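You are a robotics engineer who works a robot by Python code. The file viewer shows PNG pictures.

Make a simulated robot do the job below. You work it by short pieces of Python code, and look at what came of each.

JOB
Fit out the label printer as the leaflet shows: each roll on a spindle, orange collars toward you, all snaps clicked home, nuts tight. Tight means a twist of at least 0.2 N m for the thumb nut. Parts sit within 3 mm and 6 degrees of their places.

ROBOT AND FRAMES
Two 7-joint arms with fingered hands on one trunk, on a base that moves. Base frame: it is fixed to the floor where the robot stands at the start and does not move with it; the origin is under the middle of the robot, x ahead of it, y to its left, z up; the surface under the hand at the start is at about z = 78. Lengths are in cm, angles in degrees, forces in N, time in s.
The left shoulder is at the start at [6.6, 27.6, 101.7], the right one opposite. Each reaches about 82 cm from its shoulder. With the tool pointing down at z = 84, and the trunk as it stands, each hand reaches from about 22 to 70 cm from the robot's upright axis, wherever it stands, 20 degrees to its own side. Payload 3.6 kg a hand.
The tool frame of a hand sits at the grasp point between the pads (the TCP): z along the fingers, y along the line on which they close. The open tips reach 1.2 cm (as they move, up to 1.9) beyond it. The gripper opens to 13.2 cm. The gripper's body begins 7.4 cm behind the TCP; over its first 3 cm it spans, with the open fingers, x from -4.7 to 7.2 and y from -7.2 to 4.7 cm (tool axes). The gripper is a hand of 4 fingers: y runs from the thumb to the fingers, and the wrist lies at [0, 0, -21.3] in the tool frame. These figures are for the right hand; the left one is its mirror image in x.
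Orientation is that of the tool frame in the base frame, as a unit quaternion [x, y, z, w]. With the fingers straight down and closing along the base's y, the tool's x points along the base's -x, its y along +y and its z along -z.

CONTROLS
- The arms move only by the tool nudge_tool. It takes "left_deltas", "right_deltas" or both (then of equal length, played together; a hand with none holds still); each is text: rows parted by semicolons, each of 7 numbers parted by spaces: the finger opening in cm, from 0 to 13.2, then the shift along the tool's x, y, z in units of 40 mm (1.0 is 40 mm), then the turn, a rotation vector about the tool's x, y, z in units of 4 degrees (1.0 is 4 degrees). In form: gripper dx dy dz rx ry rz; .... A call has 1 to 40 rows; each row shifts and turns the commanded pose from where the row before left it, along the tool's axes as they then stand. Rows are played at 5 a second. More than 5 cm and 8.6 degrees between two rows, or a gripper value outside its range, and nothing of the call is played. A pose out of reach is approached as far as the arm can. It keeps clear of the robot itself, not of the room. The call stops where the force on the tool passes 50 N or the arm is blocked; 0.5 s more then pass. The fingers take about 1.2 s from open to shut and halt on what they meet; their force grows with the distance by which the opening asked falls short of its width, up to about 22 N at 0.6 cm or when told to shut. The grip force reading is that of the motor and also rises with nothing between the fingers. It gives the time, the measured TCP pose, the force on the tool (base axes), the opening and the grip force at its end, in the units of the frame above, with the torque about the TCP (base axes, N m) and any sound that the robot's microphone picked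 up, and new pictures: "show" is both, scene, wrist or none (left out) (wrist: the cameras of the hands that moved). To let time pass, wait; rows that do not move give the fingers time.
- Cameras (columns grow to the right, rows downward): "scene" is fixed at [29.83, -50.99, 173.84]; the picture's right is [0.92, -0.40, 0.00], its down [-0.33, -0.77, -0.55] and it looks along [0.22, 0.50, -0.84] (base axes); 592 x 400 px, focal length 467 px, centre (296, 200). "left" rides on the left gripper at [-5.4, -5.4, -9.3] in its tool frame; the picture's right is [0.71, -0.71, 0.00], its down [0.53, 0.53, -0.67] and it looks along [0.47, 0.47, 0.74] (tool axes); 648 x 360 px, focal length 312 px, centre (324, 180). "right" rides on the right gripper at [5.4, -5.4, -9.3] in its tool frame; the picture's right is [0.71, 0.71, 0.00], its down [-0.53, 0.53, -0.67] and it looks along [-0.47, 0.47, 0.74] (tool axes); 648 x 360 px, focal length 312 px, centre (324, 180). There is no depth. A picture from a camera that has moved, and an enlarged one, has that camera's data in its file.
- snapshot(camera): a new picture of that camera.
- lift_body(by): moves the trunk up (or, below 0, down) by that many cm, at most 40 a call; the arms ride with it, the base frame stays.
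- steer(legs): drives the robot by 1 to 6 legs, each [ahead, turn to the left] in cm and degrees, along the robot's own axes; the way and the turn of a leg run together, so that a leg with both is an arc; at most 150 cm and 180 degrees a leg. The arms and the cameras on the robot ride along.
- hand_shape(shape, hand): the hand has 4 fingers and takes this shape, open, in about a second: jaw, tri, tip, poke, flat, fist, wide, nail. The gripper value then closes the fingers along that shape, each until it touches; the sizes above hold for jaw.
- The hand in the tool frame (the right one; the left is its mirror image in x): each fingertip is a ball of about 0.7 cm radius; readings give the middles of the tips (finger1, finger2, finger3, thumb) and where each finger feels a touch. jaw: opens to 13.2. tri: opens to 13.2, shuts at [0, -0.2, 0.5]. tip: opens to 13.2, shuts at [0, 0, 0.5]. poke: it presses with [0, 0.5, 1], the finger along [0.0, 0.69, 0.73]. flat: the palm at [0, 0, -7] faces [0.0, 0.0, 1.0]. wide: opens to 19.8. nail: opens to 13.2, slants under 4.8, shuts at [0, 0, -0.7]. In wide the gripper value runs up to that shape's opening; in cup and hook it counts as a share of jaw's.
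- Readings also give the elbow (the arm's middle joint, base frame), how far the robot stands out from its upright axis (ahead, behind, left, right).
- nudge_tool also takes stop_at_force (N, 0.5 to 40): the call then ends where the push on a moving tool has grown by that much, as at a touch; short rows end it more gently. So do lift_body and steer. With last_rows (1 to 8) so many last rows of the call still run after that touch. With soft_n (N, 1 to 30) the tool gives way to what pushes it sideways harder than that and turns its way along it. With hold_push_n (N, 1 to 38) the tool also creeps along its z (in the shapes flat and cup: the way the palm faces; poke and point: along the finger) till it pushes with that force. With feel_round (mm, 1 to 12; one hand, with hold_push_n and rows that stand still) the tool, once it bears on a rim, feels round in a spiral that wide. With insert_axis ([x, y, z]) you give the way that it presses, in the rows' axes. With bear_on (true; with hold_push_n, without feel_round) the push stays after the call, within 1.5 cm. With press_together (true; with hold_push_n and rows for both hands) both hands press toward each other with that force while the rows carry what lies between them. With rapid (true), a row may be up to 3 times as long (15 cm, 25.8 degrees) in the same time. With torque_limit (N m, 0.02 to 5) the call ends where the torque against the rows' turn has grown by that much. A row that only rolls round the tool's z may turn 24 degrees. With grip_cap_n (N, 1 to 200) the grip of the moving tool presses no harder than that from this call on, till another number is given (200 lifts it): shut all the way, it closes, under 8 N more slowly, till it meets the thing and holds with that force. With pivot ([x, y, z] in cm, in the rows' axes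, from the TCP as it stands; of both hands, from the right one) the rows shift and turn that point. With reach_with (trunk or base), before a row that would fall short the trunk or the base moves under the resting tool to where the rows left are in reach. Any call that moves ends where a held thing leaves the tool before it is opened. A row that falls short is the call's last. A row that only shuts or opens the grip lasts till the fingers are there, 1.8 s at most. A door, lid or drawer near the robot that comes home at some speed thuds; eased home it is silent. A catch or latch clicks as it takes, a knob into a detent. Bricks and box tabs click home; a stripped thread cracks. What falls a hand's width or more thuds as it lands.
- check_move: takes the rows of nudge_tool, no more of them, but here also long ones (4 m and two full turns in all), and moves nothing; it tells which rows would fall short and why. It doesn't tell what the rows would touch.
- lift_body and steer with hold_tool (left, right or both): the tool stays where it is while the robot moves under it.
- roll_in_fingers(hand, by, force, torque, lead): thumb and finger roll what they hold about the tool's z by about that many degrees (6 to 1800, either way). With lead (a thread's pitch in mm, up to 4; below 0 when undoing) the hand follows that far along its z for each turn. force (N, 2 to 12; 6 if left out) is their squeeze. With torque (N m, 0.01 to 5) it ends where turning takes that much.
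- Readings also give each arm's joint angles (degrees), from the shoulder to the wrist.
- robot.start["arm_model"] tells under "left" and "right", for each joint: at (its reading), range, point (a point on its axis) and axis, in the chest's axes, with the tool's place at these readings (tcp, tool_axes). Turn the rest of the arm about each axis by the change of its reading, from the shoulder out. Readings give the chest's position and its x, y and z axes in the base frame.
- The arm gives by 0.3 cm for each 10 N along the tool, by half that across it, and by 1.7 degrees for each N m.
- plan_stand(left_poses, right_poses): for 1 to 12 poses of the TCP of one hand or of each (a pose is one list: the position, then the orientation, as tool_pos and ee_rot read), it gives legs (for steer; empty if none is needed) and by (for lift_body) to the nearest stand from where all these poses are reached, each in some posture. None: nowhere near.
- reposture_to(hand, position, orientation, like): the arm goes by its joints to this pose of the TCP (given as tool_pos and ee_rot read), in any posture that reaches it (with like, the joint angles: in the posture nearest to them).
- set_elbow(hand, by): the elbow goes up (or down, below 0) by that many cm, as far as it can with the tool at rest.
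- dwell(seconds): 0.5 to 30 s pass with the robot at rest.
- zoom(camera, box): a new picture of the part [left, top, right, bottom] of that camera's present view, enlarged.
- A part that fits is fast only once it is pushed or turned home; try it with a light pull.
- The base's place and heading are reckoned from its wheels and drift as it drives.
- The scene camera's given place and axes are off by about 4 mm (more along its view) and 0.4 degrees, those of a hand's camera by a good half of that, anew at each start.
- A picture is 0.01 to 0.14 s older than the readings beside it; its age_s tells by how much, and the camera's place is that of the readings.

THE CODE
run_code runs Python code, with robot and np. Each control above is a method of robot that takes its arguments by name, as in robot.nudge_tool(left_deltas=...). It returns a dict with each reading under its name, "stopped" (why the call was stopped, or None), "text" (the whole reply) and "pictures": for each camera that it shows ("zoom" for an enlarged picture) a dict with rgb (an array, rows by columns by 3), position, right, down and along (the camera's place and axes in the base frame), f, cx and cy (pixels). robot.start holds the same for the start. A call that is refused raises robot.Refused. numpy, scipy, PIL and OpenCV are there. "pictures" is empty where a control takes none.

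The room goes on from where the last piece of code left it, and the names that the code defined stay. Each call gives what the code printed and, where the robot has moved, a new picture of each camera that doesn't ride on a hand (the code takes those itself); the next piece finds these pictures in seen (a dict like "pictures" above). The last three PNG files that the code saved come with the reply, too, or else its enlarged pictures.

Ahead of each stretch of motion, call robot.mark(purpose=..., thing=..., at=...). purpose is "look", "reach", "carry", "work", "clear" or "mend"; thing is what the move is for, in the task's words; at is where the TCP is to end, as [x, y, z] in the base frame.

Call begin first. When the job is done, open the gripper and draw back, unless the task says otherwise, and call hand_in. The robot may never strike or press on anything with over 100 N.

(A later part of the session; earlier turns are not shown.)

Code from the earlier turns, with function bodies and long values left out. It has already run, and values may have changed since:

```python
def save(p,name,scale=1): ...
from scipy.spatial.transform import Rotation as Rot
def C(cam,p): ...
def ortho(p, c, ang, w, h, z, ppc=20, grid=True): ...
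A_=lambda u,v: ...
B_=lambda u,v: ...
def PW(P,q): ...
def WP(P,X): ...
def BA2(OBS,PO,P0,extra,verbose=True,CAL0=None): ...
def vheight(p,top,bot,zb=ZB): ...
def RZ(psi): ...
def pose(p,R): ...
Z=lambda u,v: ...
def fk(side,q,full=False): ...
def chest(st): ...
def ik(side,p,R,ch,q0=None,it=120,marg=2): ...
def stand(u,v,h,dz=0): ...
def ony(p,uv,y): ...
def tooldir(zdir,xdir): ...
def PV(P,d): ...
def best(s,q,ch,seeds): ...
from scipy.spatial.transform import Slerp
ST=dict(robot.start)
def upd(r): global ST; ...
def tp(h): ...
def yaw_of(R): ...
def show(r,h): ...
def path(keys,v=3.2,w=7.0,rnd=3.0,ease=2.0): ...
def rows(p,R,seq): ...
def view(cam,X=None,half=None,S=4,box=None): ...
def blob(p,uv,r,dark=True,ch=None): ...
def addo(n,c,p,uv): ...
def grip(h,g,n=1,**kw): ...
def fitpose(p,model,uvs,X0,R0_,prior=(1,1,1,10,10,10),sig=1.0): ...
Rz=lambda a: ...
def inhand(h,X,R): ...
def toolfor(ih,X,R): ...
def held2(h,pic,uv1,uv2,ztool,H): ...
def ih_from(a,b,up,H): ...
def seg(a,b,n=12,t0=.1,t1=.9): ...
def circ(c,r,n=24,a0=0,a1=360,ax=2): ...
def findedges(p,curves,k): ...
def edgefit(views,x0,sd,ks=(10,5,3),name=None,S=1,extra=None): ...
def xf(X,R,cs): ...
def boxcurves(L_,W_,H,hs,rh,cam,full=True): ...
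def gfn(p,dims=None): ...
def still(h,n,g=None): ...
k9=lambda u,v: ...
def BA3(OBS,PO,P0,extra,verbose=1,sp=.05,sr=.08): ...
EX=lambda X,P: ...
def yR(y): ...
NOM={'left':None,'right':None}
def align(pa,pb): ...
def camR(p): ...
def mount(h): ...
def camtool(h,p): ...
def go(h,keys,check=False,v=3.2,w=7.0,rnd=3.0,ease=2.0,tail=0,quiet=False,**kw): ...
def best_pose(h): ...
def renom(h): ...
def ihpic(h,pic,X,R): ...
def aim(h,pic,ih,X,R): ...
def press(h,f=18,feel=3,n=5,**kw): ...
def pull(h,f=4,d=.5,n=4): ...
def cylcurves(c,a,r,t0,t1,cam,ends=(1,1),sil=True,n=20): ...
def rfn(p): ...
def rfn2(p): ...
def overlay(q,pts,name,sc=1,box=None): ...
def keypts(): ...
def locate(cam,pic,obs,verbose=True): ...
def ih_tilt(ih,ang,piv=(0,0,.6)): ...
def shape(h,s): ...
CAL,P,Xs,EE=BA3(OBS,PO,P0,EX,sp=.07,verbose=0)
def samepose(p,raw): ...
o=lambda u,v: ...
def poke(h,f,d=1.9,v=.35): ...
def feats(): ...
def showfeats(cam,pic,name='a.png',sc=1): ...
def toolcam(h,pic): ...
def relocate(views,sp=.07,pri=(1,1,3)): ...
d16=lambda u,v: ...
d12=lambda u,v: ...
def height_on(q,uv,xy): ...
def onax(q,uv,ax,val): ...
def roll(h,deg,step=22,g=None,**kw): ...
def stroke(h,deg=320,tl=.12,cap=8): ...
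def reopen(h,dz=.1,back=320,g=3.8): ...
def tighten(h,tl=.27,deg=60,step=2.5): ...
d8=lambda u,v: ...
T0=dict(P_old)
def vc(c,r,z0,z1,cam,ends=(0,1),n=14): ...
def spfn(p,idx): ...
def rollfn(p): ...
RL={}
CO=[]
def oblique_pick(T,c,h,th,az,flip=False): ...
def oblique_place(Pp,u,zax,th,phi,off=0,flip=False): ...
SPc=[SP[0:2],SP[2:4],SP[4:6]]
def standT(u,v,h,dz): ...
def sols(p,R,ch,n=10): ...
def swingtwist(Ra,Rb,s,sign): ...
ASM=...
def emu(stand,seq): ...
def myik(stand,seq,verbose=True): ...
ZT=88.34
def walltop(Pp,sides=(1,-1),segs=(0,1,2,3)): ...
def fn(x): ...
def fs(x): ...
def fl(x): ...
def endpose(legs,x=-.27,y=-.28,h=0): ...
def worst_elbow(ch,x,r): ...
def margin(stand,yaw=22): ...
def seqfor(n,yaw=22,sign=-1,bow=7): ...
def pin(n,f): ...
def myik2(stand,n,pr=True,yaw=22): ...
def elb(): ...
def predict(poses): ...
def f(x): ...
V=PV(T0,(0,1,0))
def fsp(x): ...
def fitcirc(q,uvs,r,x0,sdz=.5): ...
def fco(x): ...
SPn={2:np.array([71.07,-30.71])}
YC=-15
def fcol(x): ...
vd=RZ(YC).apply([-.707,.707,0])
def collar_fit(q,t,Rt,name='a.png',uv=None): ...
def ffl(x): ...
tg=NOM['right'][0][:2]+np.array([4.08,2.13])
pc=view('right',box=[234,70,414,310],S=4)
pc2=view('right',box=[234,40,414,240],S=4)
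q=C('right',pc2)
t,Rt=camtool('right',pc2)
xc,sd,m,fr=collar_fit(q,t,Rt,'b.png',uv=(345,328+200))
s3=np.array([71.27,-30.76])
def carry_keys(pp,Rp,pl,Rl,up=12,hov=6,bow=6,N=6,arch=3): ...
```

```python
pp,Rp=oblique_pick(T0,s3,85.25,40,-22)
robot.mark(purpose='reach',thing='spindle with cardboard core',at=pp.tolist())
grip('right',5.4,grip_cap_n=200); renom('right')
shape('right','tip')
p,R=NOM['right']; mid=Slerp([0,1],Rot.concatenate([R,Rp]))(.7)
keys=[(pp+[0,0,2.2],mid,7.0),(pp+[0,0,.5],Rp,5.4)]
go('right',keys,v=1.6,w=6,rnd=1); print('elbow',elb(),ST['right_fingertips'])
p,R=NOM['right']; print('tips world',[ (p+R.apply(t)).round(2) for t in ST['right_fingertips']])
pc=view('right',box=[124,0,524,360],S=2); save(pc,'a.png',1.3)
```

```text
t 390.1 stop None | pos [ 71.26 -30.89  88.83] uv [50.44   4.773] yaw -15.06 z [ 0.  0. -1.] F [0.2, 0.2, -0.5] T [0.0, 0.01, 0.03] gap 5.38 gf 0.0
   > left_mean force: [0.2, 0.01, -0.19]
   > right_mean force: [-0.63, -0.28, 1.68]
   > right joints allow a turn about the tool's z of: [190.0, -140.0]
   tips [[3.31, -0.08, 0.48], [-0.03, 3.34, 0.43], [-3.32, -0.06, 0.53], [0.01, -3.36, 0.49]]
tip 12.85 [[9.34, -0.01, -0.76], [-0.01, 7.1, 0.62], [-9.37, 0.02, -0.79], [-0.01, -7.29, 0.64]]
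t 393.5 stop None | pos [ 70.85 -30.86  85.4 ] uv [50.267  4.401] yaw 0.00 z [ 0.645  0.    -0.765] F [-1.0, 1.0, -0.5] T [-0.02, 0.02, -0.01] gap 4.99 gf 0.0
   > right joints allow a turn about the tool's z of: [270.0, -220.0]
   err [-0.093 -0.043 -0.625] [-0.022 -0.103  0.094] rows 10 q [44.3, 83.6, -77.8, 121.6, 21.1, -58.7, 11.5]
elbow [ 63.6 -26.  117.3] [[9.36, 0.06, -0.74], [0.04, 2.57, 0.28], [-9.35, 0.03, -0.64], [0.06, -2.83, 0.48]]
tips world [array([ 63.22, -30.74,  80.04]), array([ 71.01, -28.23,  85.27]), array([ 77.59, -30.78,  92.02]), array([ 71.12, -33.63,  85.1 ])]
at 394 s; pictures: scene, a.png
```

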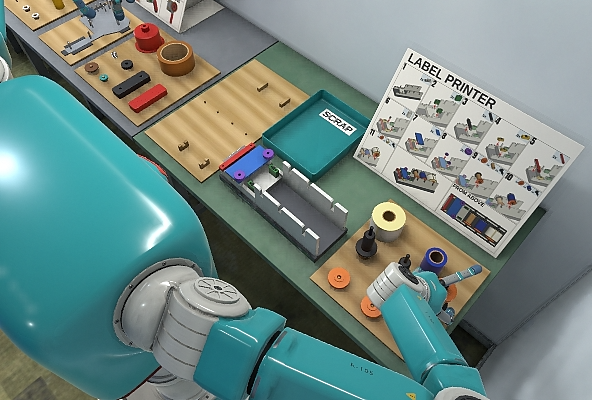

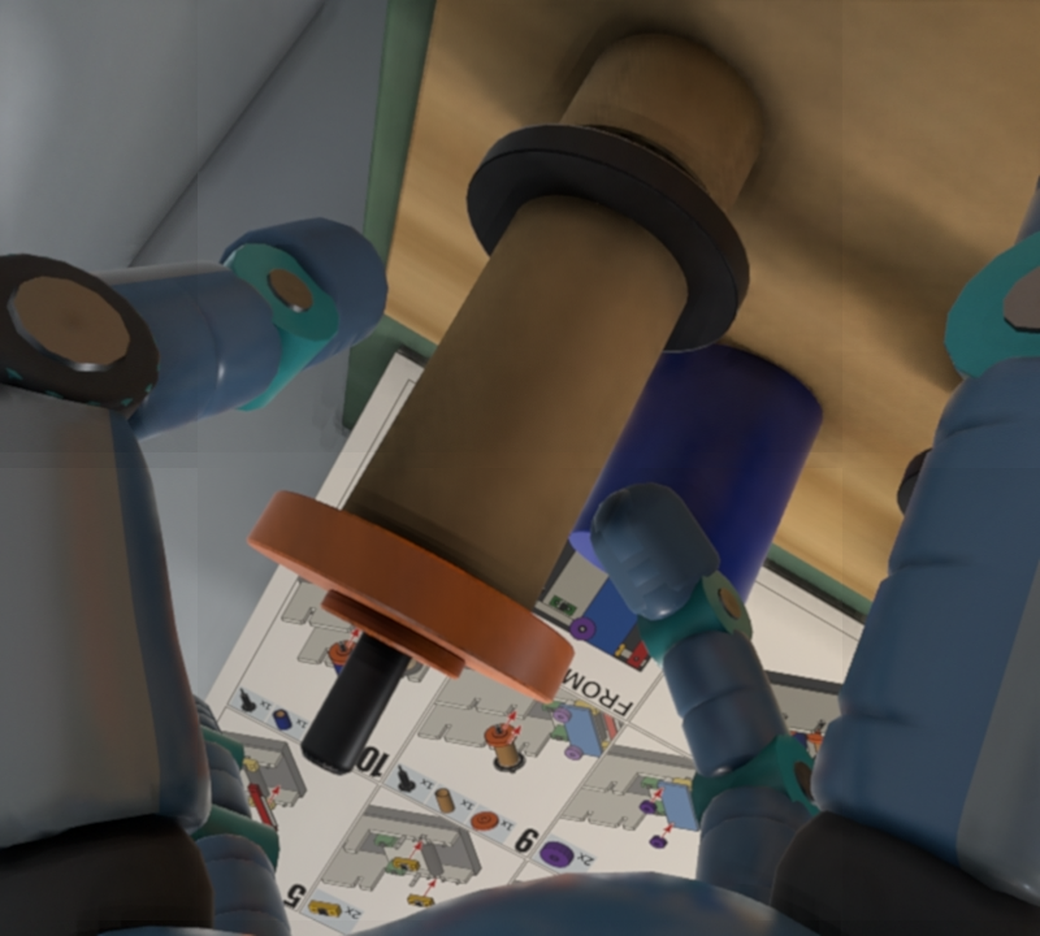

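```python
pc=view('right',box=[204,30,434,310],S=4); q=C('right',pc); cam=q['position']; t,Rt=camtool('right',pc); print('tool',t,'NOM',NOM['right'][0],'read',tp('right')[0])
DIM=dict(f0=-3.28,f1=-2.88,c0=3.0,c1=3.78,h1=4.05,tip=5.8,rr=1.57)
def asm_curves(c,a,cam,D,parts='fcrha'):
    cs=[]
    if 'f' in parts:
        k=cylcurves(c,a,2.4,D['f0'],D['f1'],cam,(1,0),sil=False,n=14); cs+=k
        k=cylcurves(c,a,2.37,D['f0'],D['f1'],cam,(0,1),sil=False,n=20)[0]; cs.append(k[7:-7])
    if 'c' in parts: cs+=cylcurves(c,a,2.4,D['c0'],D['c1'],cam,(1,1),sil=True,n=6)[:2]+cylcurves(c,a,2.39,D['c0'],D['c1'],cam,(1,1),sil=False,n=12)
    if 'r' in parts: cs+=cylcurves(c,a,D['rr'],-1.5,2.2,cam,(0,0),n=12)
    if 'h' in parts: cs+=cylcurves(c,a,1.08,D['c1'],D['h1'],cam,(0,1),sil=False,n=8)
    if 'a' in parts: cs+=cylcurves(c,a,.4,4.4,5.55,cam,(0,0),n=6)+cylcurves(c,a,.3,4.4,D['tip'],cam,(0,1),sil=False,n=4)
    return cs
def fa(x):
    a=np.array([x[3],x[4],1.]); D=dict(DIM); D.update(f0=x[5],c0=x[6],c1=x[7],h1=x[8],tip=x[9],rr=x[10]); return asm_curves(x[:3],a,cam,D)
x0=[*s3,84.96,0,0,-3.28,3.0,3.78,4.05,5.8,1.57]
xa,sd,m,fr=edgefit([(q,fa)],x0,[.4,.4,.3,.03,.03]+[.1]*5+[.03],ks=(20,10,5,3),name='a.png',S=1); print(xa.round(3),sd.round(3),m,fr)
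print('centre in tool',Rt.inv().apply(xa[:3]-t))
```

```text
tool [ 70.86  -30.744  85.616] NOM [ 70.855 -30.802  85.508] read [ 70.85 -30.86  85.4 ]
[ 71.052 -30.689  85.097   0.016   0.006  -3.342   2.807   3.608   3.942   5.749   1.534] [0.015 0.009 0.014 0.002 0.001 0.007 0.014 0.014 0.014 0.016 0.005] 0.6718930338122238 0.6839080459770115
centre in tool [0.188 0.055 0.52 ]
at 394 s; pictures: a.png
```

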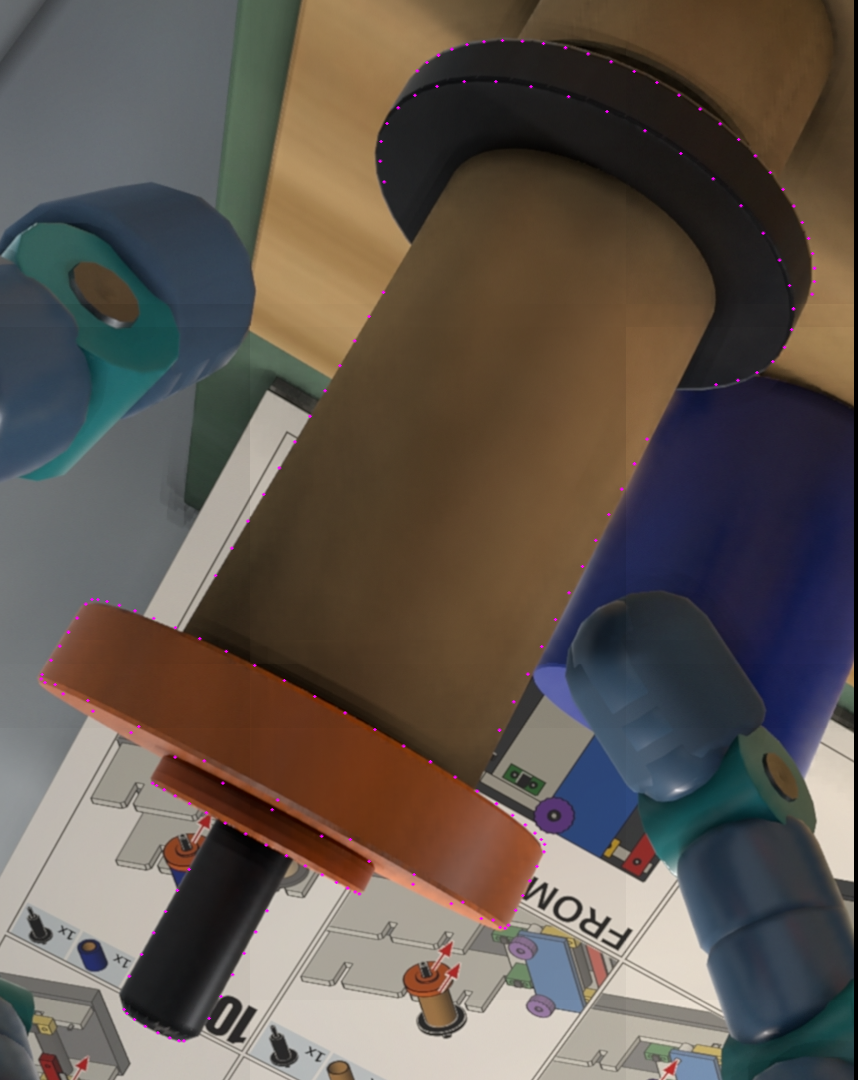

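```python
DIM.update(f0=-3.28,f1=-2.85,c0=2.85,c1=3.64,h1=3.97,tip=5.77,rr=1.55)
r=grip('right',3.0,3,grip_cap_n=16)
pc=view('right',box=[204,30,434,310],S=3); save(pc,'a.png')
```

```text
t 395.2 stop None | pos [ 70.84 -30.82  85.43] uv [50.226  4.406] yaw 0.00 z [ 0.645  0.    -0.765] F [1.3, -0.3, 0.8] T [-0.03, 0.0, -0.02] gap 3.05 gf 4.0
   > left_mean force: [-0.25, -0.17, -0.09]
   > right_mean force: [0.17, -0.05, 0.02]
   > right_touch: [-, [0.05, 1.58, 0.37], -, [-0.05, -1.5, 0.57]]
   > right joints allow a turn about the tool's z of: [270.0, -220.0]
   tips [[8.5, 0.0, -0.05], [0.0, 2.02, 0.39], [-8.48, -0.01, 0.02], [0.03, -2.04, 0.41]]
at 395 s; pictures: scene, a.png
```

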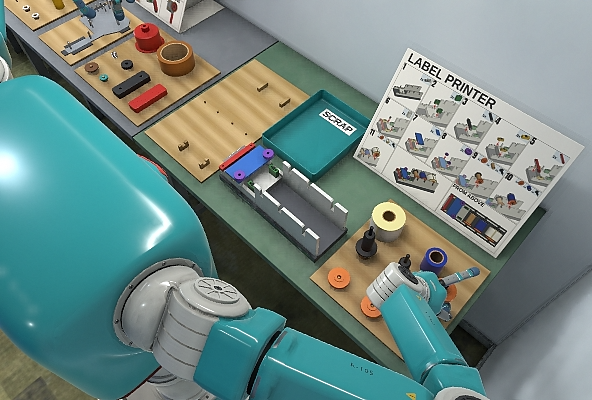

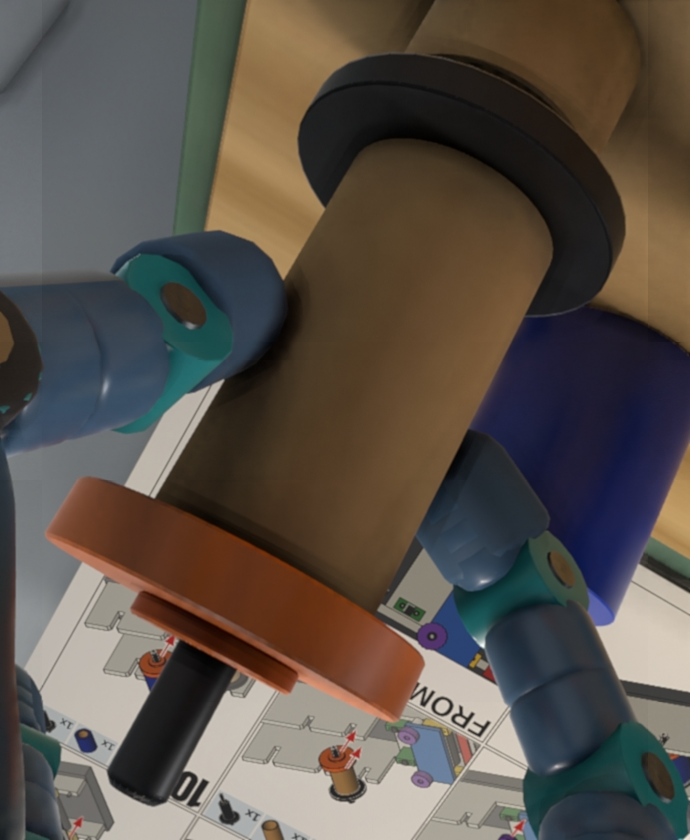

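```python
def pinchpose(c,th,az,zt=.4):
    _,R=oblique_pick(T0,c,0,th,az); return np.array(c)-zt*R.apply([0,0,1]),R
renom('right'); p,R=NOM['right']; c0=p+.4*R.apply([0,0,1]); print(c0)
pl,Rl=oblique_place(P,P['s1'],86.65,51,-8)
robot.mark(purpose='carry',thing='spindle with cardboard core',at=pl.tolist())
grip('right',2.55,2)
keys=[(*pinchpose(c0+[0,0,l],th,-22),2.55) for l,th in((.7,42),(1.0,47),(1.05,51))]+[(*pinchpose(c0+[0,0,3.6],51,-22),2.55)]
predict([k[:2] for k in keys])
go('right',keys,v=.7,w=2.5,rnd=0,ease=1,tail=2); print('elbow',elb(),ST['right_fingertips'],ST['right_touch'])
pc=view('right',box=[204,10,464,330],S=3); save(pc,'a.png')
```

```text
[ 71.099 -30.761  85.23 ]
t 396.1 stop None | pos [ 70.84 -30.83  85.43] uv [50.235  4.402] yaw 0.00 z [ 0.645  0.    -0.765] F [0.7, -1.0, -0.4] T [0.0, 0.01, 0.01] gap 3.05 gf 15.8
   > left_mean force: [-0.05, 0.16, -0.06]
   > right_mean force: [-0.23, 0.08, 0.04]
   > right_touch: [-, [-0.05, 1.48, 0.37], -, [0.01, -1.48, 0.41]]
   > right joints allow a turn about the tool's z of: [270.0, -220.0]
   tips [[8.08, 0.0, 0.16], [-0.04, 1.91, 0.38], [-7.69, -0.06, 0.36], [0.0, -1.9, 0.42]]
    [ 44.  84. -77. 123.  19. -60.  13.] e 0.00 elbow [ 63.6 -25.9 117.4] worst 63.2
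    [ 41.  83. -77. 124.  10. -63.  17.] e 0.00 elbow [ 63.6 -26.3 116.7] worst 63.2
    [ 39.  82. -77. 124.   4. -65.  20.] e 0.00 elbow [ 63.6 -26.4 115.8] worst 63.1
    [ 41.  85. -76. 128.   7. -66.  19.] e 0.00 elbow [ 63.9 -26.9 117.6] worst 63.6
t 398.6 stop None | pos [ 70.9  -30.81  89.12] uv [50.238  4.465] yaw -0.01 z [ 0.776 -0.004 -0.63 ] F [-0.5, -0.4, -0.1] T [-0.02, 0.03, -0.01] gap 3.05 gf 16.2
   > left_mean force: [0.28, 0.51, 0.05]
   > right_mean force: [-0.28, 0.28, -0.47]
   > right_touch: [-, [0.03, 1.47, 0.35], -, [-0.01, -1.52, 0.34]]
   > right joints allow a turn about the tool's z of: [270.0, -220.0]
   err [ 0.083 -0.086  0.047] [-0.17   0.091 -0.052] rows 12 q [40.9, 85.3, -75.5, 127.9, 7.4, -65.9, 18.3]
elbow [ 64.2 -27.  117.6] [[8.42, 0.07, 0.01], [-0.04, 1.91, 0.38], [-7.59, -0.02, 0.37], [0.0, -1.9, 0.42]] [None, [0.03, 1.47, 0.35], None, [-0.01, -1.52, 0.34]]
at 399 s; pictures: scene, a.png
```

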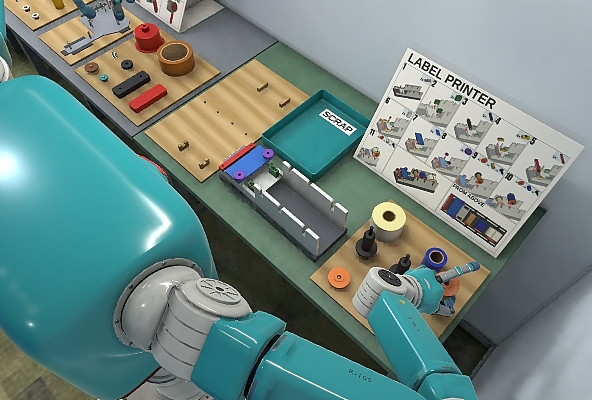

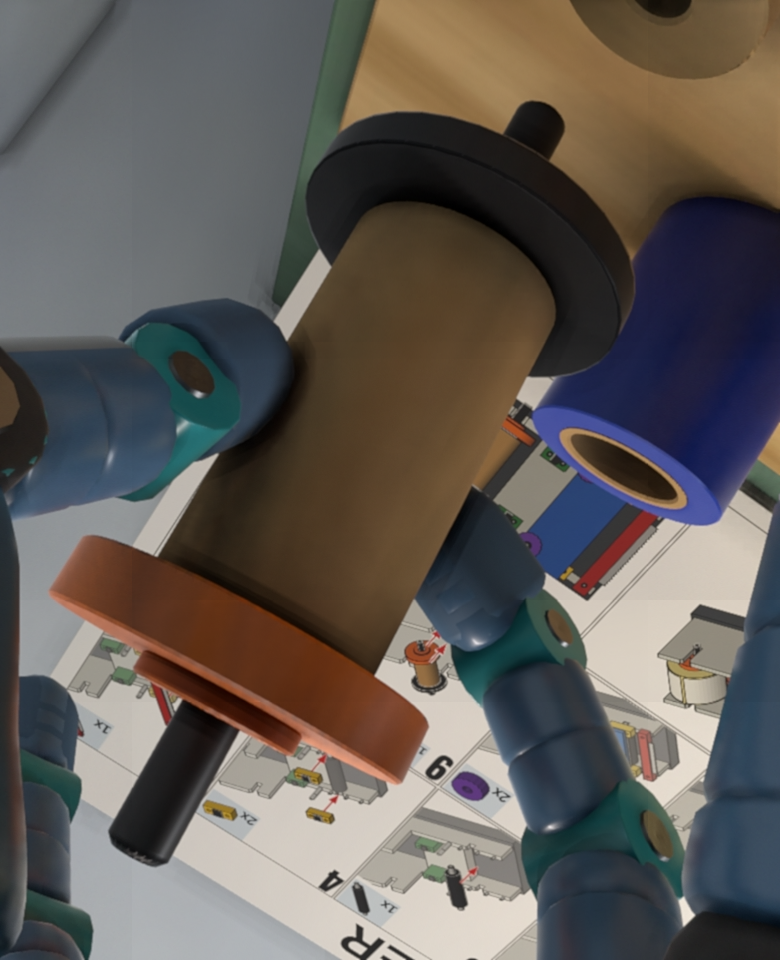

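```python
def asm_fit(pic,c0,th0,D=DIM,parts='fcra',name='a.png',S=1,ks=(20,10,5,3)):
    """in-hand pose in the tool frame: centre, angle th about y, skew toward y"""
    tq=toolcam('right',pic); cam=tq['position']
    ax=lambda x:np.array([-np.sin(np.radians(x[3])),np.tan(np.radians(x[4])),-np.cos(np.radians(x[3]))])
    x,sd,m,fr=edgefit([(tq,lambda x:asm_curves(x[:3],ax(x),cam,D,parts))],[*c0,th0,0],[.4,.4,.4,10,3],ks=ks,name=name,S=S)
    a=ax(x); a/=np.linalg.norm(a); print('in hand',x.round(3),sd.round(3),'res',round(m,2),round(fr,2)); return x[:3],a
IHc,IHa=asm_fit(pc,[.19,.05,.52],42)
```

```text
in hand [ 0.315  0.047  0.457 41.183  0.053] [0.005 0.004 0.005 0.092 0.067] res 0.92 0.7
at 399 s; pictures: a.png
```

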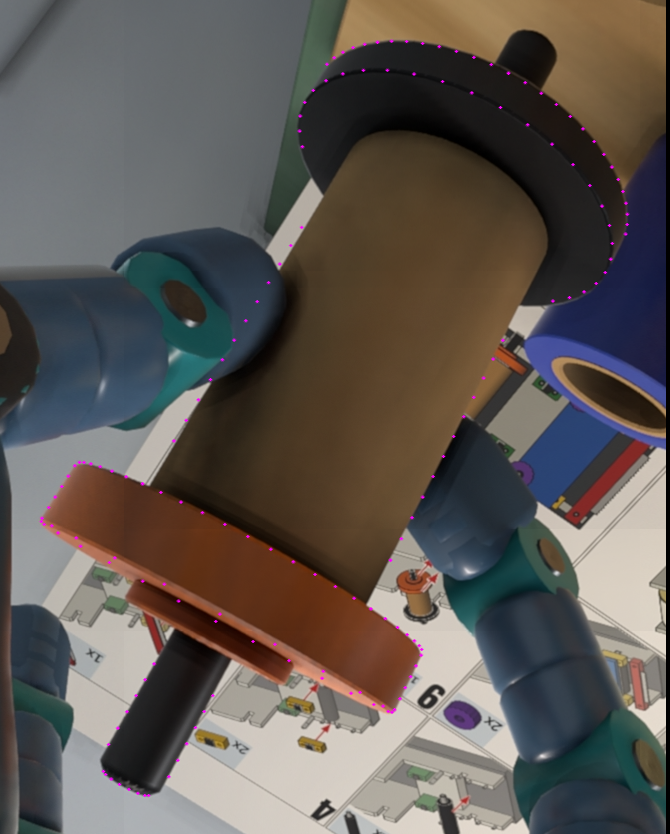

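```python
def place_pose(c,a,u,v,z,phi,eps=0):
    th=np.degrees(np.arctan2(-a[0],-a[2])); _,R=oblique_place(P,u,z,th+eps,phi)
    e=np.radians(eps); f=np.radians(phi); rh=PV(P,(np.sin(f),0,np.cos(f))); want=-PV(P,(0,1,0))*np.cos(e)+rh*np.sin(e)
    have=R.apply(a); ax=np.cross(have,want); R=Rot.from_rotvec(ax/(np.linalg.norm(ax)+1e-12)*np.arcsin(np.linalg.norm(ax)))*R
    return PW(P,(u,v,z))-R.apply(c),R
def sd_box(X,lo,hi):
    c=(np.array(lo)+hi)/2; h=(np.array(hi)-lo)/2; d=np.abs(X-c)-h; return np.linalg.norm(np.maximum(d,0),axis=-1)+np.minimum(d.max(-1),0)
def sd_cyl(X,c,a,r,t0,t1):
    d=X-c; t=d@a; rad=np.linalg.norm(d-t[:,None]*a,axis=1); e=np.c_[rad-r,np.abs(t-(t0+t1)/2)-(t1-t0)/2]; return np.linalg.norm(np.maximum(e,0),axis=1)+np.minimum(e.max(1),0)
RR={'core':1.57,'ribbon':2.3,'label':3.76}; WORLD=dict(spindles=[0,1],rolls=['ribbon','label'],placed=[],collars=[0,1])
def obstacles(X):
    Z=np.array([0,0,1.]); o={}; Q=WP(P,X); T=WP(T0,X)
    for s in(-1,1):
        lo,hi=sorted((s*4.16,s*4.94)); o['wall%+d'%s]=sd_box(Q,(5.41,lo,80),(25,hi,88.34)); o['low%+d'%s]=np.minimum(sd_box(Q,(-7.4,lo,80),(5.41,hi,83.14)),sd_cyl(Q,np.array([0,s*4.55,0]),Z,1.35,83,86.75))
    o['plate']=sd_box(Q,(-7,-5.6,83),(4.4,5.6,85.5)); o['base']=sd_box(Q,(-7.6,-5.6,78),(25.2,5.6,80.2)); o['table']=np.minimum(sd_box(T,(-35,-12.3,70),(56.3,43,78.2)),sd_box(T,(27,-10,70),(55,19,78.95)))
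    o['leaflet']=(23.6-T[:,1])*np.cos(.3)+(T[:,2]-78.2)*np.sin(.3)
    for k in range(3):
        c=np.r_[SPn.get(k,SPc[k]+[.15,.05]),0]; o['socket%d'%k]=sd_cyl(X,c,Z,1.7,78,81); o['peg%d'%k]=sd_cyl(X,np.r_[CO[k][:2]+[.2,0],0],Z,*((2.4,78,80.7) if k in WORLD['collars'] else (1.2,78,80.2)))
        if k in WORLD['spindles']: o['spindle%d'%k]=np.minimum(np.minimum(sd_cyl(X,c,Z,1.25,81,87.8),sd_cyl(X,c,Z,.4,81,90.8)),sd_cyl(X,c,Z,2.4,81.6,82.1))
    for n in WORLD['rolls']: o[n]=sd_cyl(X,np.r_[RL[n][:2],0],Z,RR[n],78,84.5)
    for n in WORLD['placed']:
        c=np.array([P[ASM[n]['u']],0,ASM[n]['zax']]); a=np.array([0,-1.,0])
        o['placed '+n]=np.min([sd_cyl(Q,c,a,RR[n],-2.85,2.85),sd_cyl(Q,c,a,2.4,2.85,3.65),sd_cyl(Q,c,a,2.4,-3.3,-2.85),sd_cyl(Q,c,a,.4,-5.8,5.8)],0)
    return o
def handpts(ty,sx=(8.3,.1),held=None):
    """spheres (centre, radius, name) of the hand in the tip shape; ty: radial place of the pinch tips, sx: spare tip"""
    out=[]
    def finger(r,z,d,nm):
        tip=np.array([r,z]); 
        if r<6: dip=tip+[1.3-.12*max(r-3.6,0),-1.42-.1*max(r-3.6,0)]; pip=np.array([np.interp(r,[2,3,3.6,5,6],[4.7,5.15,5.5,6.1,6.4]),-3.68])
        else: dip=tip+[-.1-.35*max(r-7,0),-1.9+.12*max(r-7,0)]; pip=np.array([np.interp(r,[7,9.4],[6.5,7.0]),np.interp(r,[7,9.4],[-4.0,-4.6])])
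        J=[tip,dip,pip,np.array([3.6,-7.4])]; Rr=[.72,.78,.92,1.0]
        for i in range(3):
            for s in np.linspace(0,1,5): p=J[i]+(J[i+1]-J[i])*s; out.append((np.r_[d*p[0],p[1]],Rr[i]+(Rr[i+1]-Rr[i])*s,nm))
    finger(ty,.4,np.array([0,1.]),'+y'); finger(ty,.4,np.array([0,-1.]),'thumb'); finger(*sx,np.array([1.,0]),'+x'); finger(*sx,np.array([-1.,0]),'-x')
    out+=[(np.array([5.6,-5.6,-9.8]),2.2,'cam'),(np.array([0,0,-11.]),4.8,'palm'),(np.array([0,0,-18.]),5,'wrist')]
    if held:
        c,a,r=held; e1=np.cross(a,[0,1,0]); e1/=np.linalg.norm(e1); e2=np.cross(a,e1)
        for t,rr in((-3.28,2.4),(3.64,2.4),(-2.8,r),(2.8,r),(0,r)):
            for an in np.linspace(0,2*np.pi,16,endpoint=False): out.append((c+a*t+rr*(np.cos(an)*e1+np.sin(an)*e2),0,'held'))
    return np.array([o[0] for o in out]),np.array([o[1] for o in out]),[o[2] for o in out]
def clearance(seq,hp,top=4,skip=()):
    best={}
    for i,s in enumerate(seq):
        X=s[0]+s[1].apply(hp[0])
        for k,d in obstacles(X).items():
            if k in skip: continue
            d=d-hp[1]
            for nm in set(hp[2]):
                m=min(dd for dd,n in zip(d,hp[2]) if n==nm)
                if m<best.get((k,nm),(9,))[0]: best[(k,nm)]=(round(float(m),2),i)
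    print('  clearances',sorted([(v,k) for k,v in best.items()])[:top])
def carry_keys(p0,R0_,pl,Rl,zs,vs,g):
    N=len(zs)-1; ks=[]
    for i,(z,dv) in enumerate(zip(zs,vs)):
        t=i/N; x=p0+(pl-p0)*t+V*dv; x[2]=z; ks.append((x,swingtwist(R0_,Rl,t,-1)[0],g))
    return ks
p,R=NOM['right']; ph,Rh=place_pose(IHc,IHa,P['s1'],-1.0,91.8,-8)
keys=carry_keys(p,R,ph,Rh,[97,100,100.5,100.5,99.5,98.5,96.5],[0,3,5,6,4.5,2,0],2.55)+[(ph,Rh,2.55)]
seq=go('right',keys,check=True,v=3.0,w=8,rnd=3); predict([k[:2] for k in keys])
clearance(seq,handpts(1.95,(7.7,.35),(IHc,IHa,1.57)),6)
for sx in((7.6,.37),(8.2,.15),(8.5,0)): clearance([place_pose(IHc,IHa,P['s1'],0,z,-8) for z in(91,90,89,88,87.2,86.65)],handpts(1.95,sx,(IHc,IHa,1.57)),5)
```

```text
32 rows: every row is in reach
    [ 49.  94. -71. 135.  21. -67.  12.] e 0.00 elbow [ 64.4 -28.7 122.7] worst 64.4
    [ 61.  84. -74. 137.  29. -79. -21.] e 0.00 elbow [ 62.3 -23.  121.7] worst 62.4
    [ 71.  72. -80. 135.  31. -87. -49.] e 0.00 elbow [ 58.4 -16.7 121.1] worst 58.7
    [ 81.  59. -87. 133.  35. -92. -74.] e 0.01 elbow [ 52.7 -11.3 122. ] worst 53.6
    [ 89.  45. -94. 131.  39. -97. -95.] e 0.01 elbow [ 45.4  -7.3 123.2] worst 47.4
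    [  97.   30.  -99.  128.   45.  -99. -115.] e 0.01 elbow [ 36.3  -5.4 124.9] worst 40.1
    [ 104.   14. -102.  119.   51.  -95. -139.] e 0.01 elbow [ 27.1  -6.1 125.9] worst 32.9
    [  99.   10. -108.  115.   46.  -94. -136.] e 0.00 elbow [ 26.1  -6.  122.6] worst 33.7
  clearances [((0.7, 31), ('wall-1', '-x')), ((1.08, 31), ('wall-1', 'held')), ((2.17, 31), ('wall+1', 'held')), ((2.81, 0), ('spindle1', '+y')), ((3.37, 31), ('wall-1', 'thumb')), ((3.55, 0), ('socket2', '+x'))]
  clearances [((-0.38, 5), ('wall-1', '-x')), ((-0.12, 5), ('base', '-x')), ((0.52, 5), ('wall-1', 'held')), ((0.53, 5), ('plate', 'thumb')), ((0.73, 5), ('wall-1', '+y'))]
  clearances [((-0.34, 5), ('base', '-x')), ((0.18, 5), ('wall-1', '-x')), ((0.52, 5), ('wall-1', 'held')), ((0.53, 5), ('plate', 'thumb')), ((0.73, 5), ('wall-1', '+y'))]
  clearances [((-0.15, 5), ('base', '-x')), ((0.49, 5), ('wall-1', '-x')), ((0.52, 5), ('wall-1', 'held')), ((0.53, 5), ('plate', 'thumb')), ((0.73, 5), ('wall-1', '+y'))]
at 399 s; pictures: scene
```

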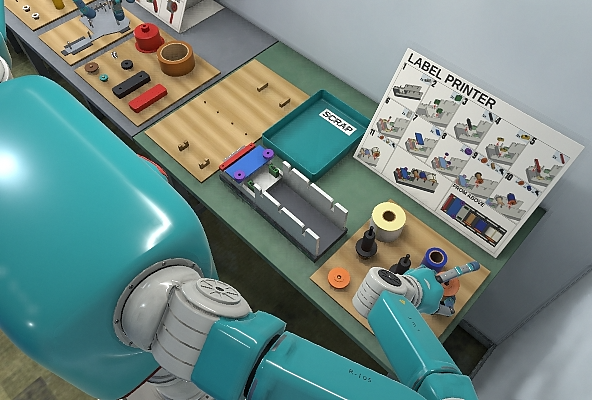

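```python
keys=carry_keys(p,R,ph,Rh,[97,100,100.5,100.5,99.5,98.5,96.5],[2,4,5.5,6,4.5,2,0],2.55)+[(ph,Rh,2.55)]
seq=go('right',keys,check=True,v=3.0,w=8,rnd=3); clearance(seq,handpts(1.95,(7.7,.35),(IHc,IHa,1.57)),6)
go('right',keys,v=3.0,w=8,rnd=3); print('elbow',elb(),ST['right_fingertips'],ST['right_touch'])
pc=view('right',box=[104,0,544,360],S=2); save(pc,'a.png',1.5)
```

```text
32 rows: every row is in reach
  clearances [((0.7, 31), ('wall-1', '-x')), ((1.08, 31), ('wall-1', 'held')), ((2.17, 31), ('wall+1', 'held')), ((2.76, 0), ('spindle1', '+y')), ((3.37, 31), ('wall-1', 'thumb')), ((3.4, 0), ('socket2', '+x'))]
t 405.5 stop None | pos [50.18  6.86 91.97] uv [ 7.666 -1.536] yaw -150.46 z [ 0.734  0.18  -0.655] F [-0.5, -0.5, -0.8] T [-0.01, -0.02, -0.03] gap 3.07 gf 15.7
   > right_touch: [-, [0.0, 1.45, 0.33], -, [-0.05, -1.5, 0.46]]
   > right joints allow a turn about the tool's z of: [340.0, -40.0]
   err [-0.036 -0.002  0.14 ] [-0.004  0.244 -0.039] rows 32 q [100.3, 9.5, -108.4, 115.4, 47.1, -93.0, -135.1]
elbow [ 25.7  -6.1 123.3] [[8.42, 0.07, 0.01], [-0.04, 1.91, 0.38], [-7.59, -0.02, 0.37], [0.0, -1.9, 0.42]] [None, [0.0, 1.45, 0.33], None, [-0.05, -1.5, 0.46]]
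at 405 s; pictures: scene, a.png
```

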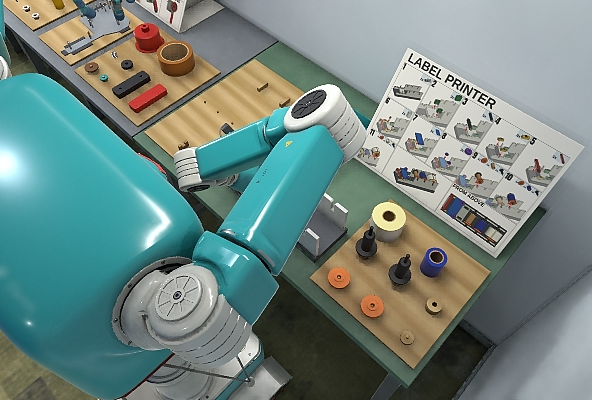

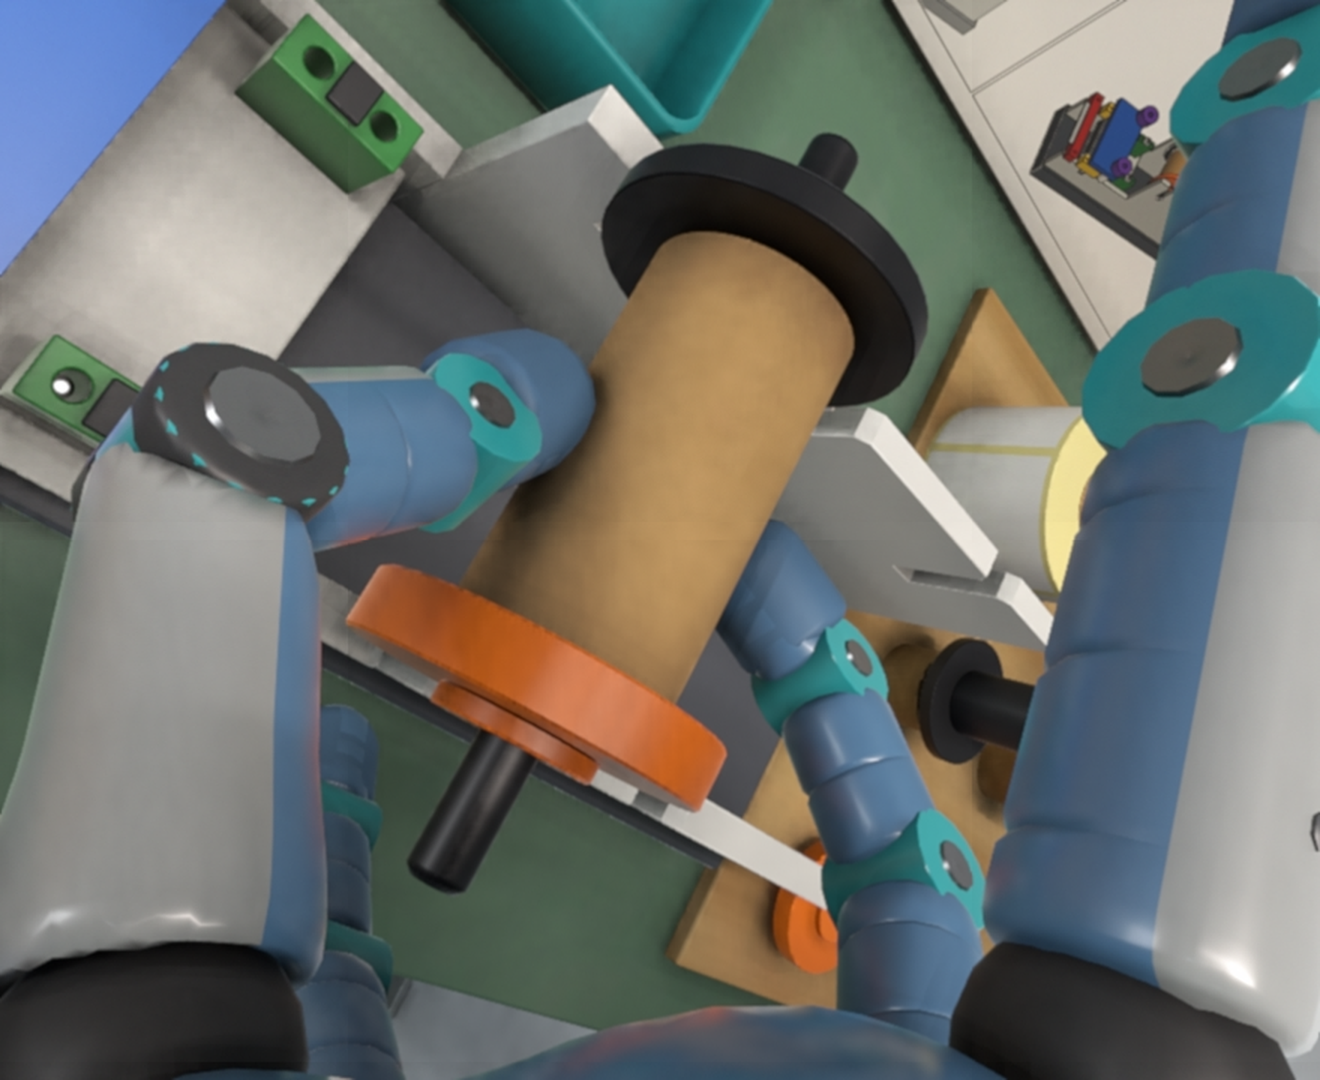

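```python
r=grip('right',2.55,2,grip_cap_n=5)
pc=view('right',box=[104,0,484,320],S=3); q=C('right',pc)
IHc,IHa=asm_fit(pc,IHc,41.2,name='b.png')
pts=np.vstack(walltop(P)+[PW(P,[(P['ug1'],P['vg'],P['zp']+P['gH']),(P['ug2'],P['vg'],P['zp']+P['gH']),(P['ug1'],-P['vg'],P['zp']+P['gH'])])]+[PW(P,seg((5.41,v,83.2),(5.41,v,88.34))) for v in(4.16,4.94)])
overlay(q,pts[((pts-q['position'])@q['along'])>1],'a.png',1.2)
```

```text
t 406.3 stop None | pos [50.19  6.8  91.94] uv [ 7.726 -1.548] yaw -150.46 z [ 0.734  0.18  -0.655] F [0.5, -0.2, -0.7] T [0.02, 0.0, -0.01] gap 3.0 gf 4.5
   > left_mean force: [-0.01, 0.04, -0.19]
   > right_mean force: [-0.37, 0.12, -0.58]
   > right_touch: [-, [0.05, 1.54, 0.48], -, [0.04, -1.44, 0.5]]
   > right joints allow a turn about the tool's z of: [340.0, -40.0]
   tips [[8.42, 0.07, 0.01], [0.01, 2.02, 0.42], [-7.72, 0.0, 0.48], [-0.03, -1.98, 0.42]]
in hand [ 0.262  0.036  0.577 39.942  0.802] [0.004 0.005 0.006 0.095 0.078] res 1.03 0.58
at 406 s; pictures: scene, b.png, a.png
```

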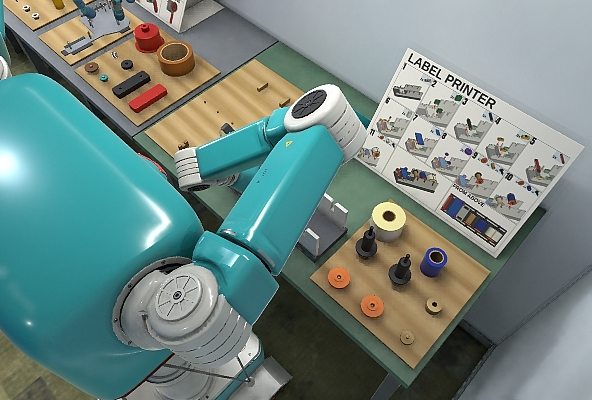

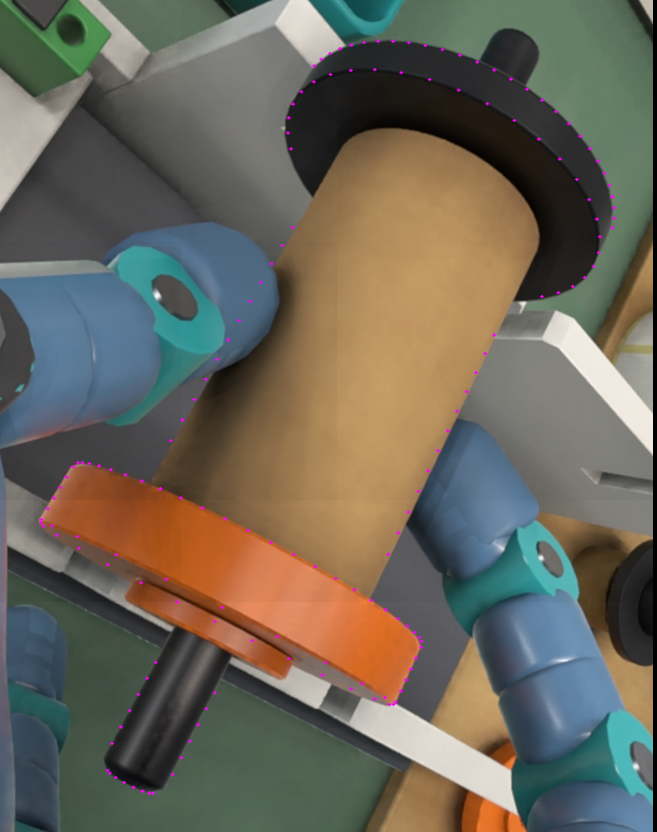

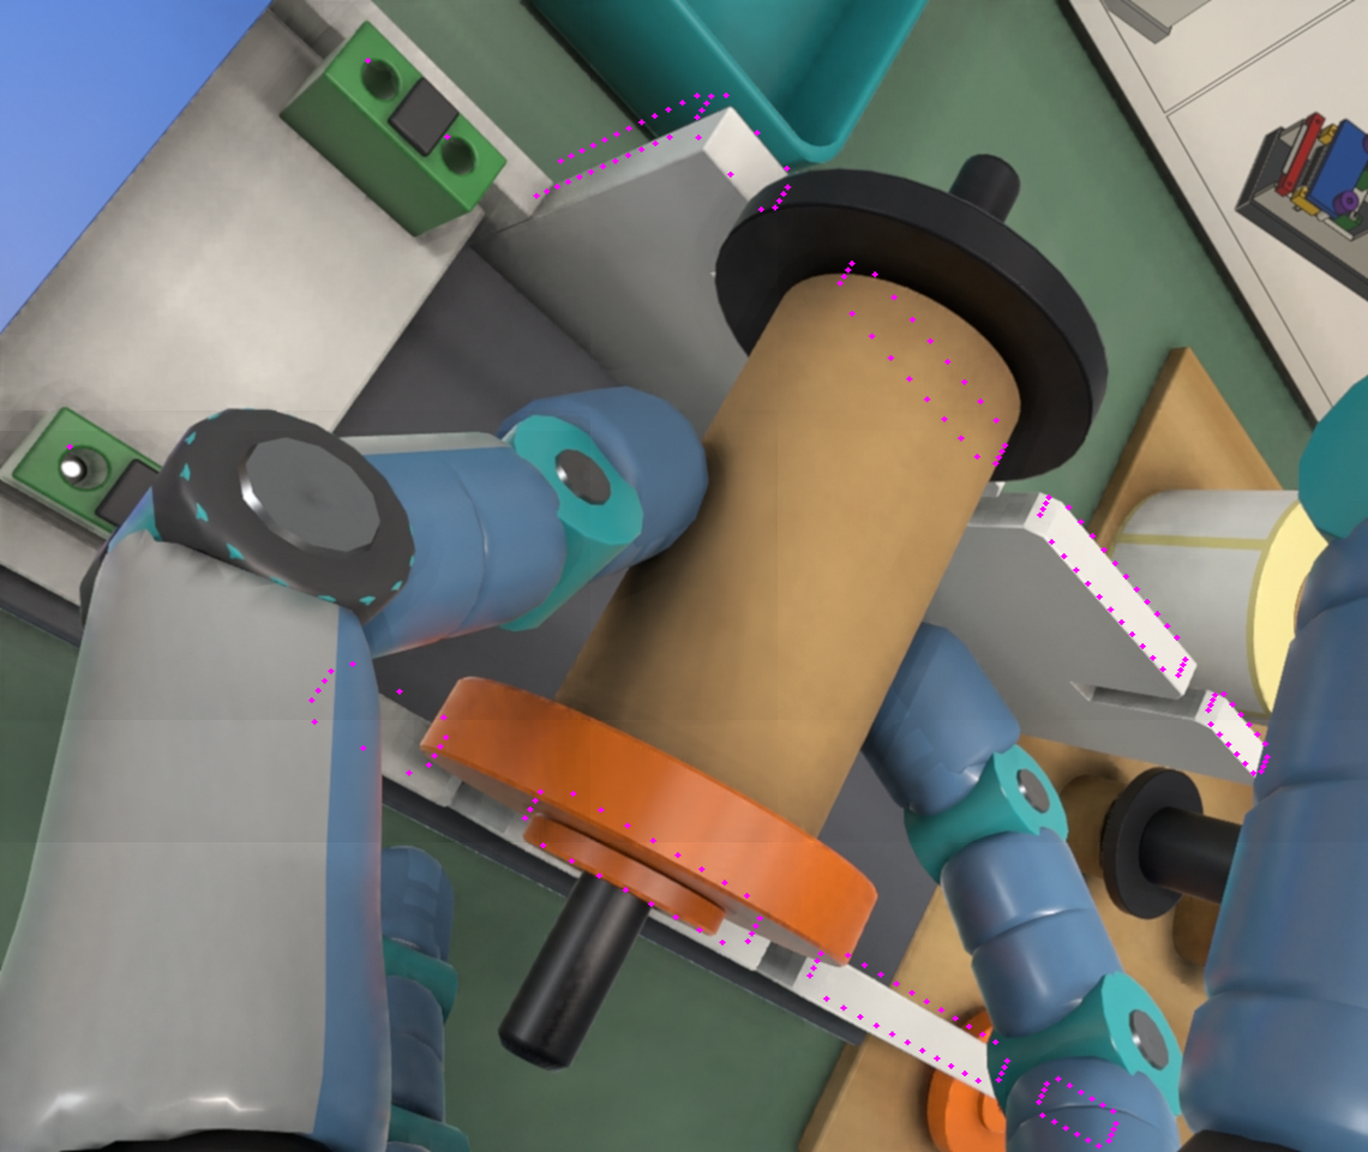

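```python
def Pwith(x):
    Pn=dict(P); piv=PW(P,(14,0,0)); Pn['yaw']+=x[3]; d=piv+PV(P,(x[0],x[1],0))-PW(Pn,(14,0,0)); Pn['x']+=d[0]; Pn['y']+=d[1]; return Pn
def pfit(q,model,x0=(0,0,0,0),name='a.png',ks=(24,12,6,3),S=1):
    fn=lambda x:[PW(Pwith(x),c)+[0,0,x[2]] for c in model]
    x,sd,m,fr=edgefit([(q,fn)],x0,[.4,.4,.15,.5],ks=ks,name=name,S=S); print('printer du,dv,dz,dyaw',x.round(3),sd.round(3),round(m,2),round(fr,2)); return x
ln=lambda u0,u1,v,n=8:seg((u0,v,ZT),(u1,v,ZT),n); cr=lambda u,s:seg((u,s*4.16,ZT),(u,s*4.94,ZT),5,.2,.8)
zg=P['zp']+P['gH']
model=[ln(14.6,20.4,4.16),ln(14.6,20.4,4.94),ln(22,24.3,4.16,4),ln(22,24,4.94,4),ln(5.41,6.6,4.16,4),ln(5.41,6.9,4.94,5),cr(5.41,1),cr(14.6,1),seg((5.41,4.94,83.6),(5.41,4.94,ZT)),seg((5.41,4.16,83.6),(5.41,4.16,ZT)),
       ln(15.8,19.8,-4.16),ln(14.8,19.8,-4.94),ln(6.3,7,-4.16,3),ln(6.6,7.05,-4.94,3),ln(12,13,-4.94,4)]+[circ((P[k],P['vg'],zg),.33,12) for k in('ug1','ug2')]
xp=pfit(q,model,(.1,-.2,0,0))
def asm_curves2(c,a,cam,D):
    cs=cylcurves(c,a,D['rf'],D['f0'],D['f1'],cam,(1,0),sil=False,n=14)
    cs.append(cylcurves(c,a,D['rf']-.02,D['f0'],D['f1'],cam,(0,1),sil=False,n=20)[0][7:-7])
    cs+=cylcurves(c,a,D['rc'],D['c0'],D['c1'],cam,(0,0),n=6)+cylcurves(c,a,D['rc'],D['c0'],D['c1'],cam,(1,0),sil=False,n=12)
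    k=cylcurves(c,a,D['rh'],D['c1'],D['h1'],cam,(0,1),sil=False,n=10)[0]; cs.append(k)
    cs+=cylcurves(c,a,D['ra'],4.4,5.55,cam,(0,0),n=8)+cylcurves(c,a,D['ra'],-5.6,-5.0,cam,(0,0),n=5)
    cs+=cylcurves(c,a,.3,4.4,D['tip'],cam,(0,1),sil=False,n=4)+cylcurves(c,a,D['ra'],-D['tip']+.1,-5,cam,(1,0),sil=False,n=4)
    return cs
DIM.update(rf=2.4,rc=2.4,rh=1.09,ra=.4)
tq=toolcam('right',pc); camt=tq['position']; keysD=['f0','c0','c1','h1','tip','rf','rc','rh','ra']
axf=lambda x:np.array([-np.sin(np.radians(x[3])),np.tan(np.radians(x[4])),-np.cos(np.radians(x[3]))])
def fn(x):
    D=dict(DIM); D.update(zip(keysD,x[5:])); D['f1']=-D['c0']; return asm_curves2(x[:3],axf(x),camt,D)
x,sd,m,fr=edgefit([(tq,fn)],[*IHc,40,.5]+[DIM[k] for k in keysD],[.4,.4,.4,10,3,.1,.1,.1,.1,.1,.01,.03,.03,.02],ks=(10,5,3),name='b.png',S=1.5); print(x.round(3),sd.round(3),m,fr)
```

```text
printer du,dv,dz,dyaw [-0.122 -0.156  0.138  0.047] [0.006 0.006 0.013 0.041] 0.41 0.9
[ 0.251  0.027  0.577 39.792  0.726 -3.293  2.851  3.64   4.06   5.758  2.4    2.409  1.09   0.385] [0.023 0.023 0.044 0.107 0.059 0.017 0.014 0.1   0.02  0.026 0.009 0.011 0.03  0.003] 0.32391982673122677 0.8552631578947368
at 406 s; pictures: a.png, b.png
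```

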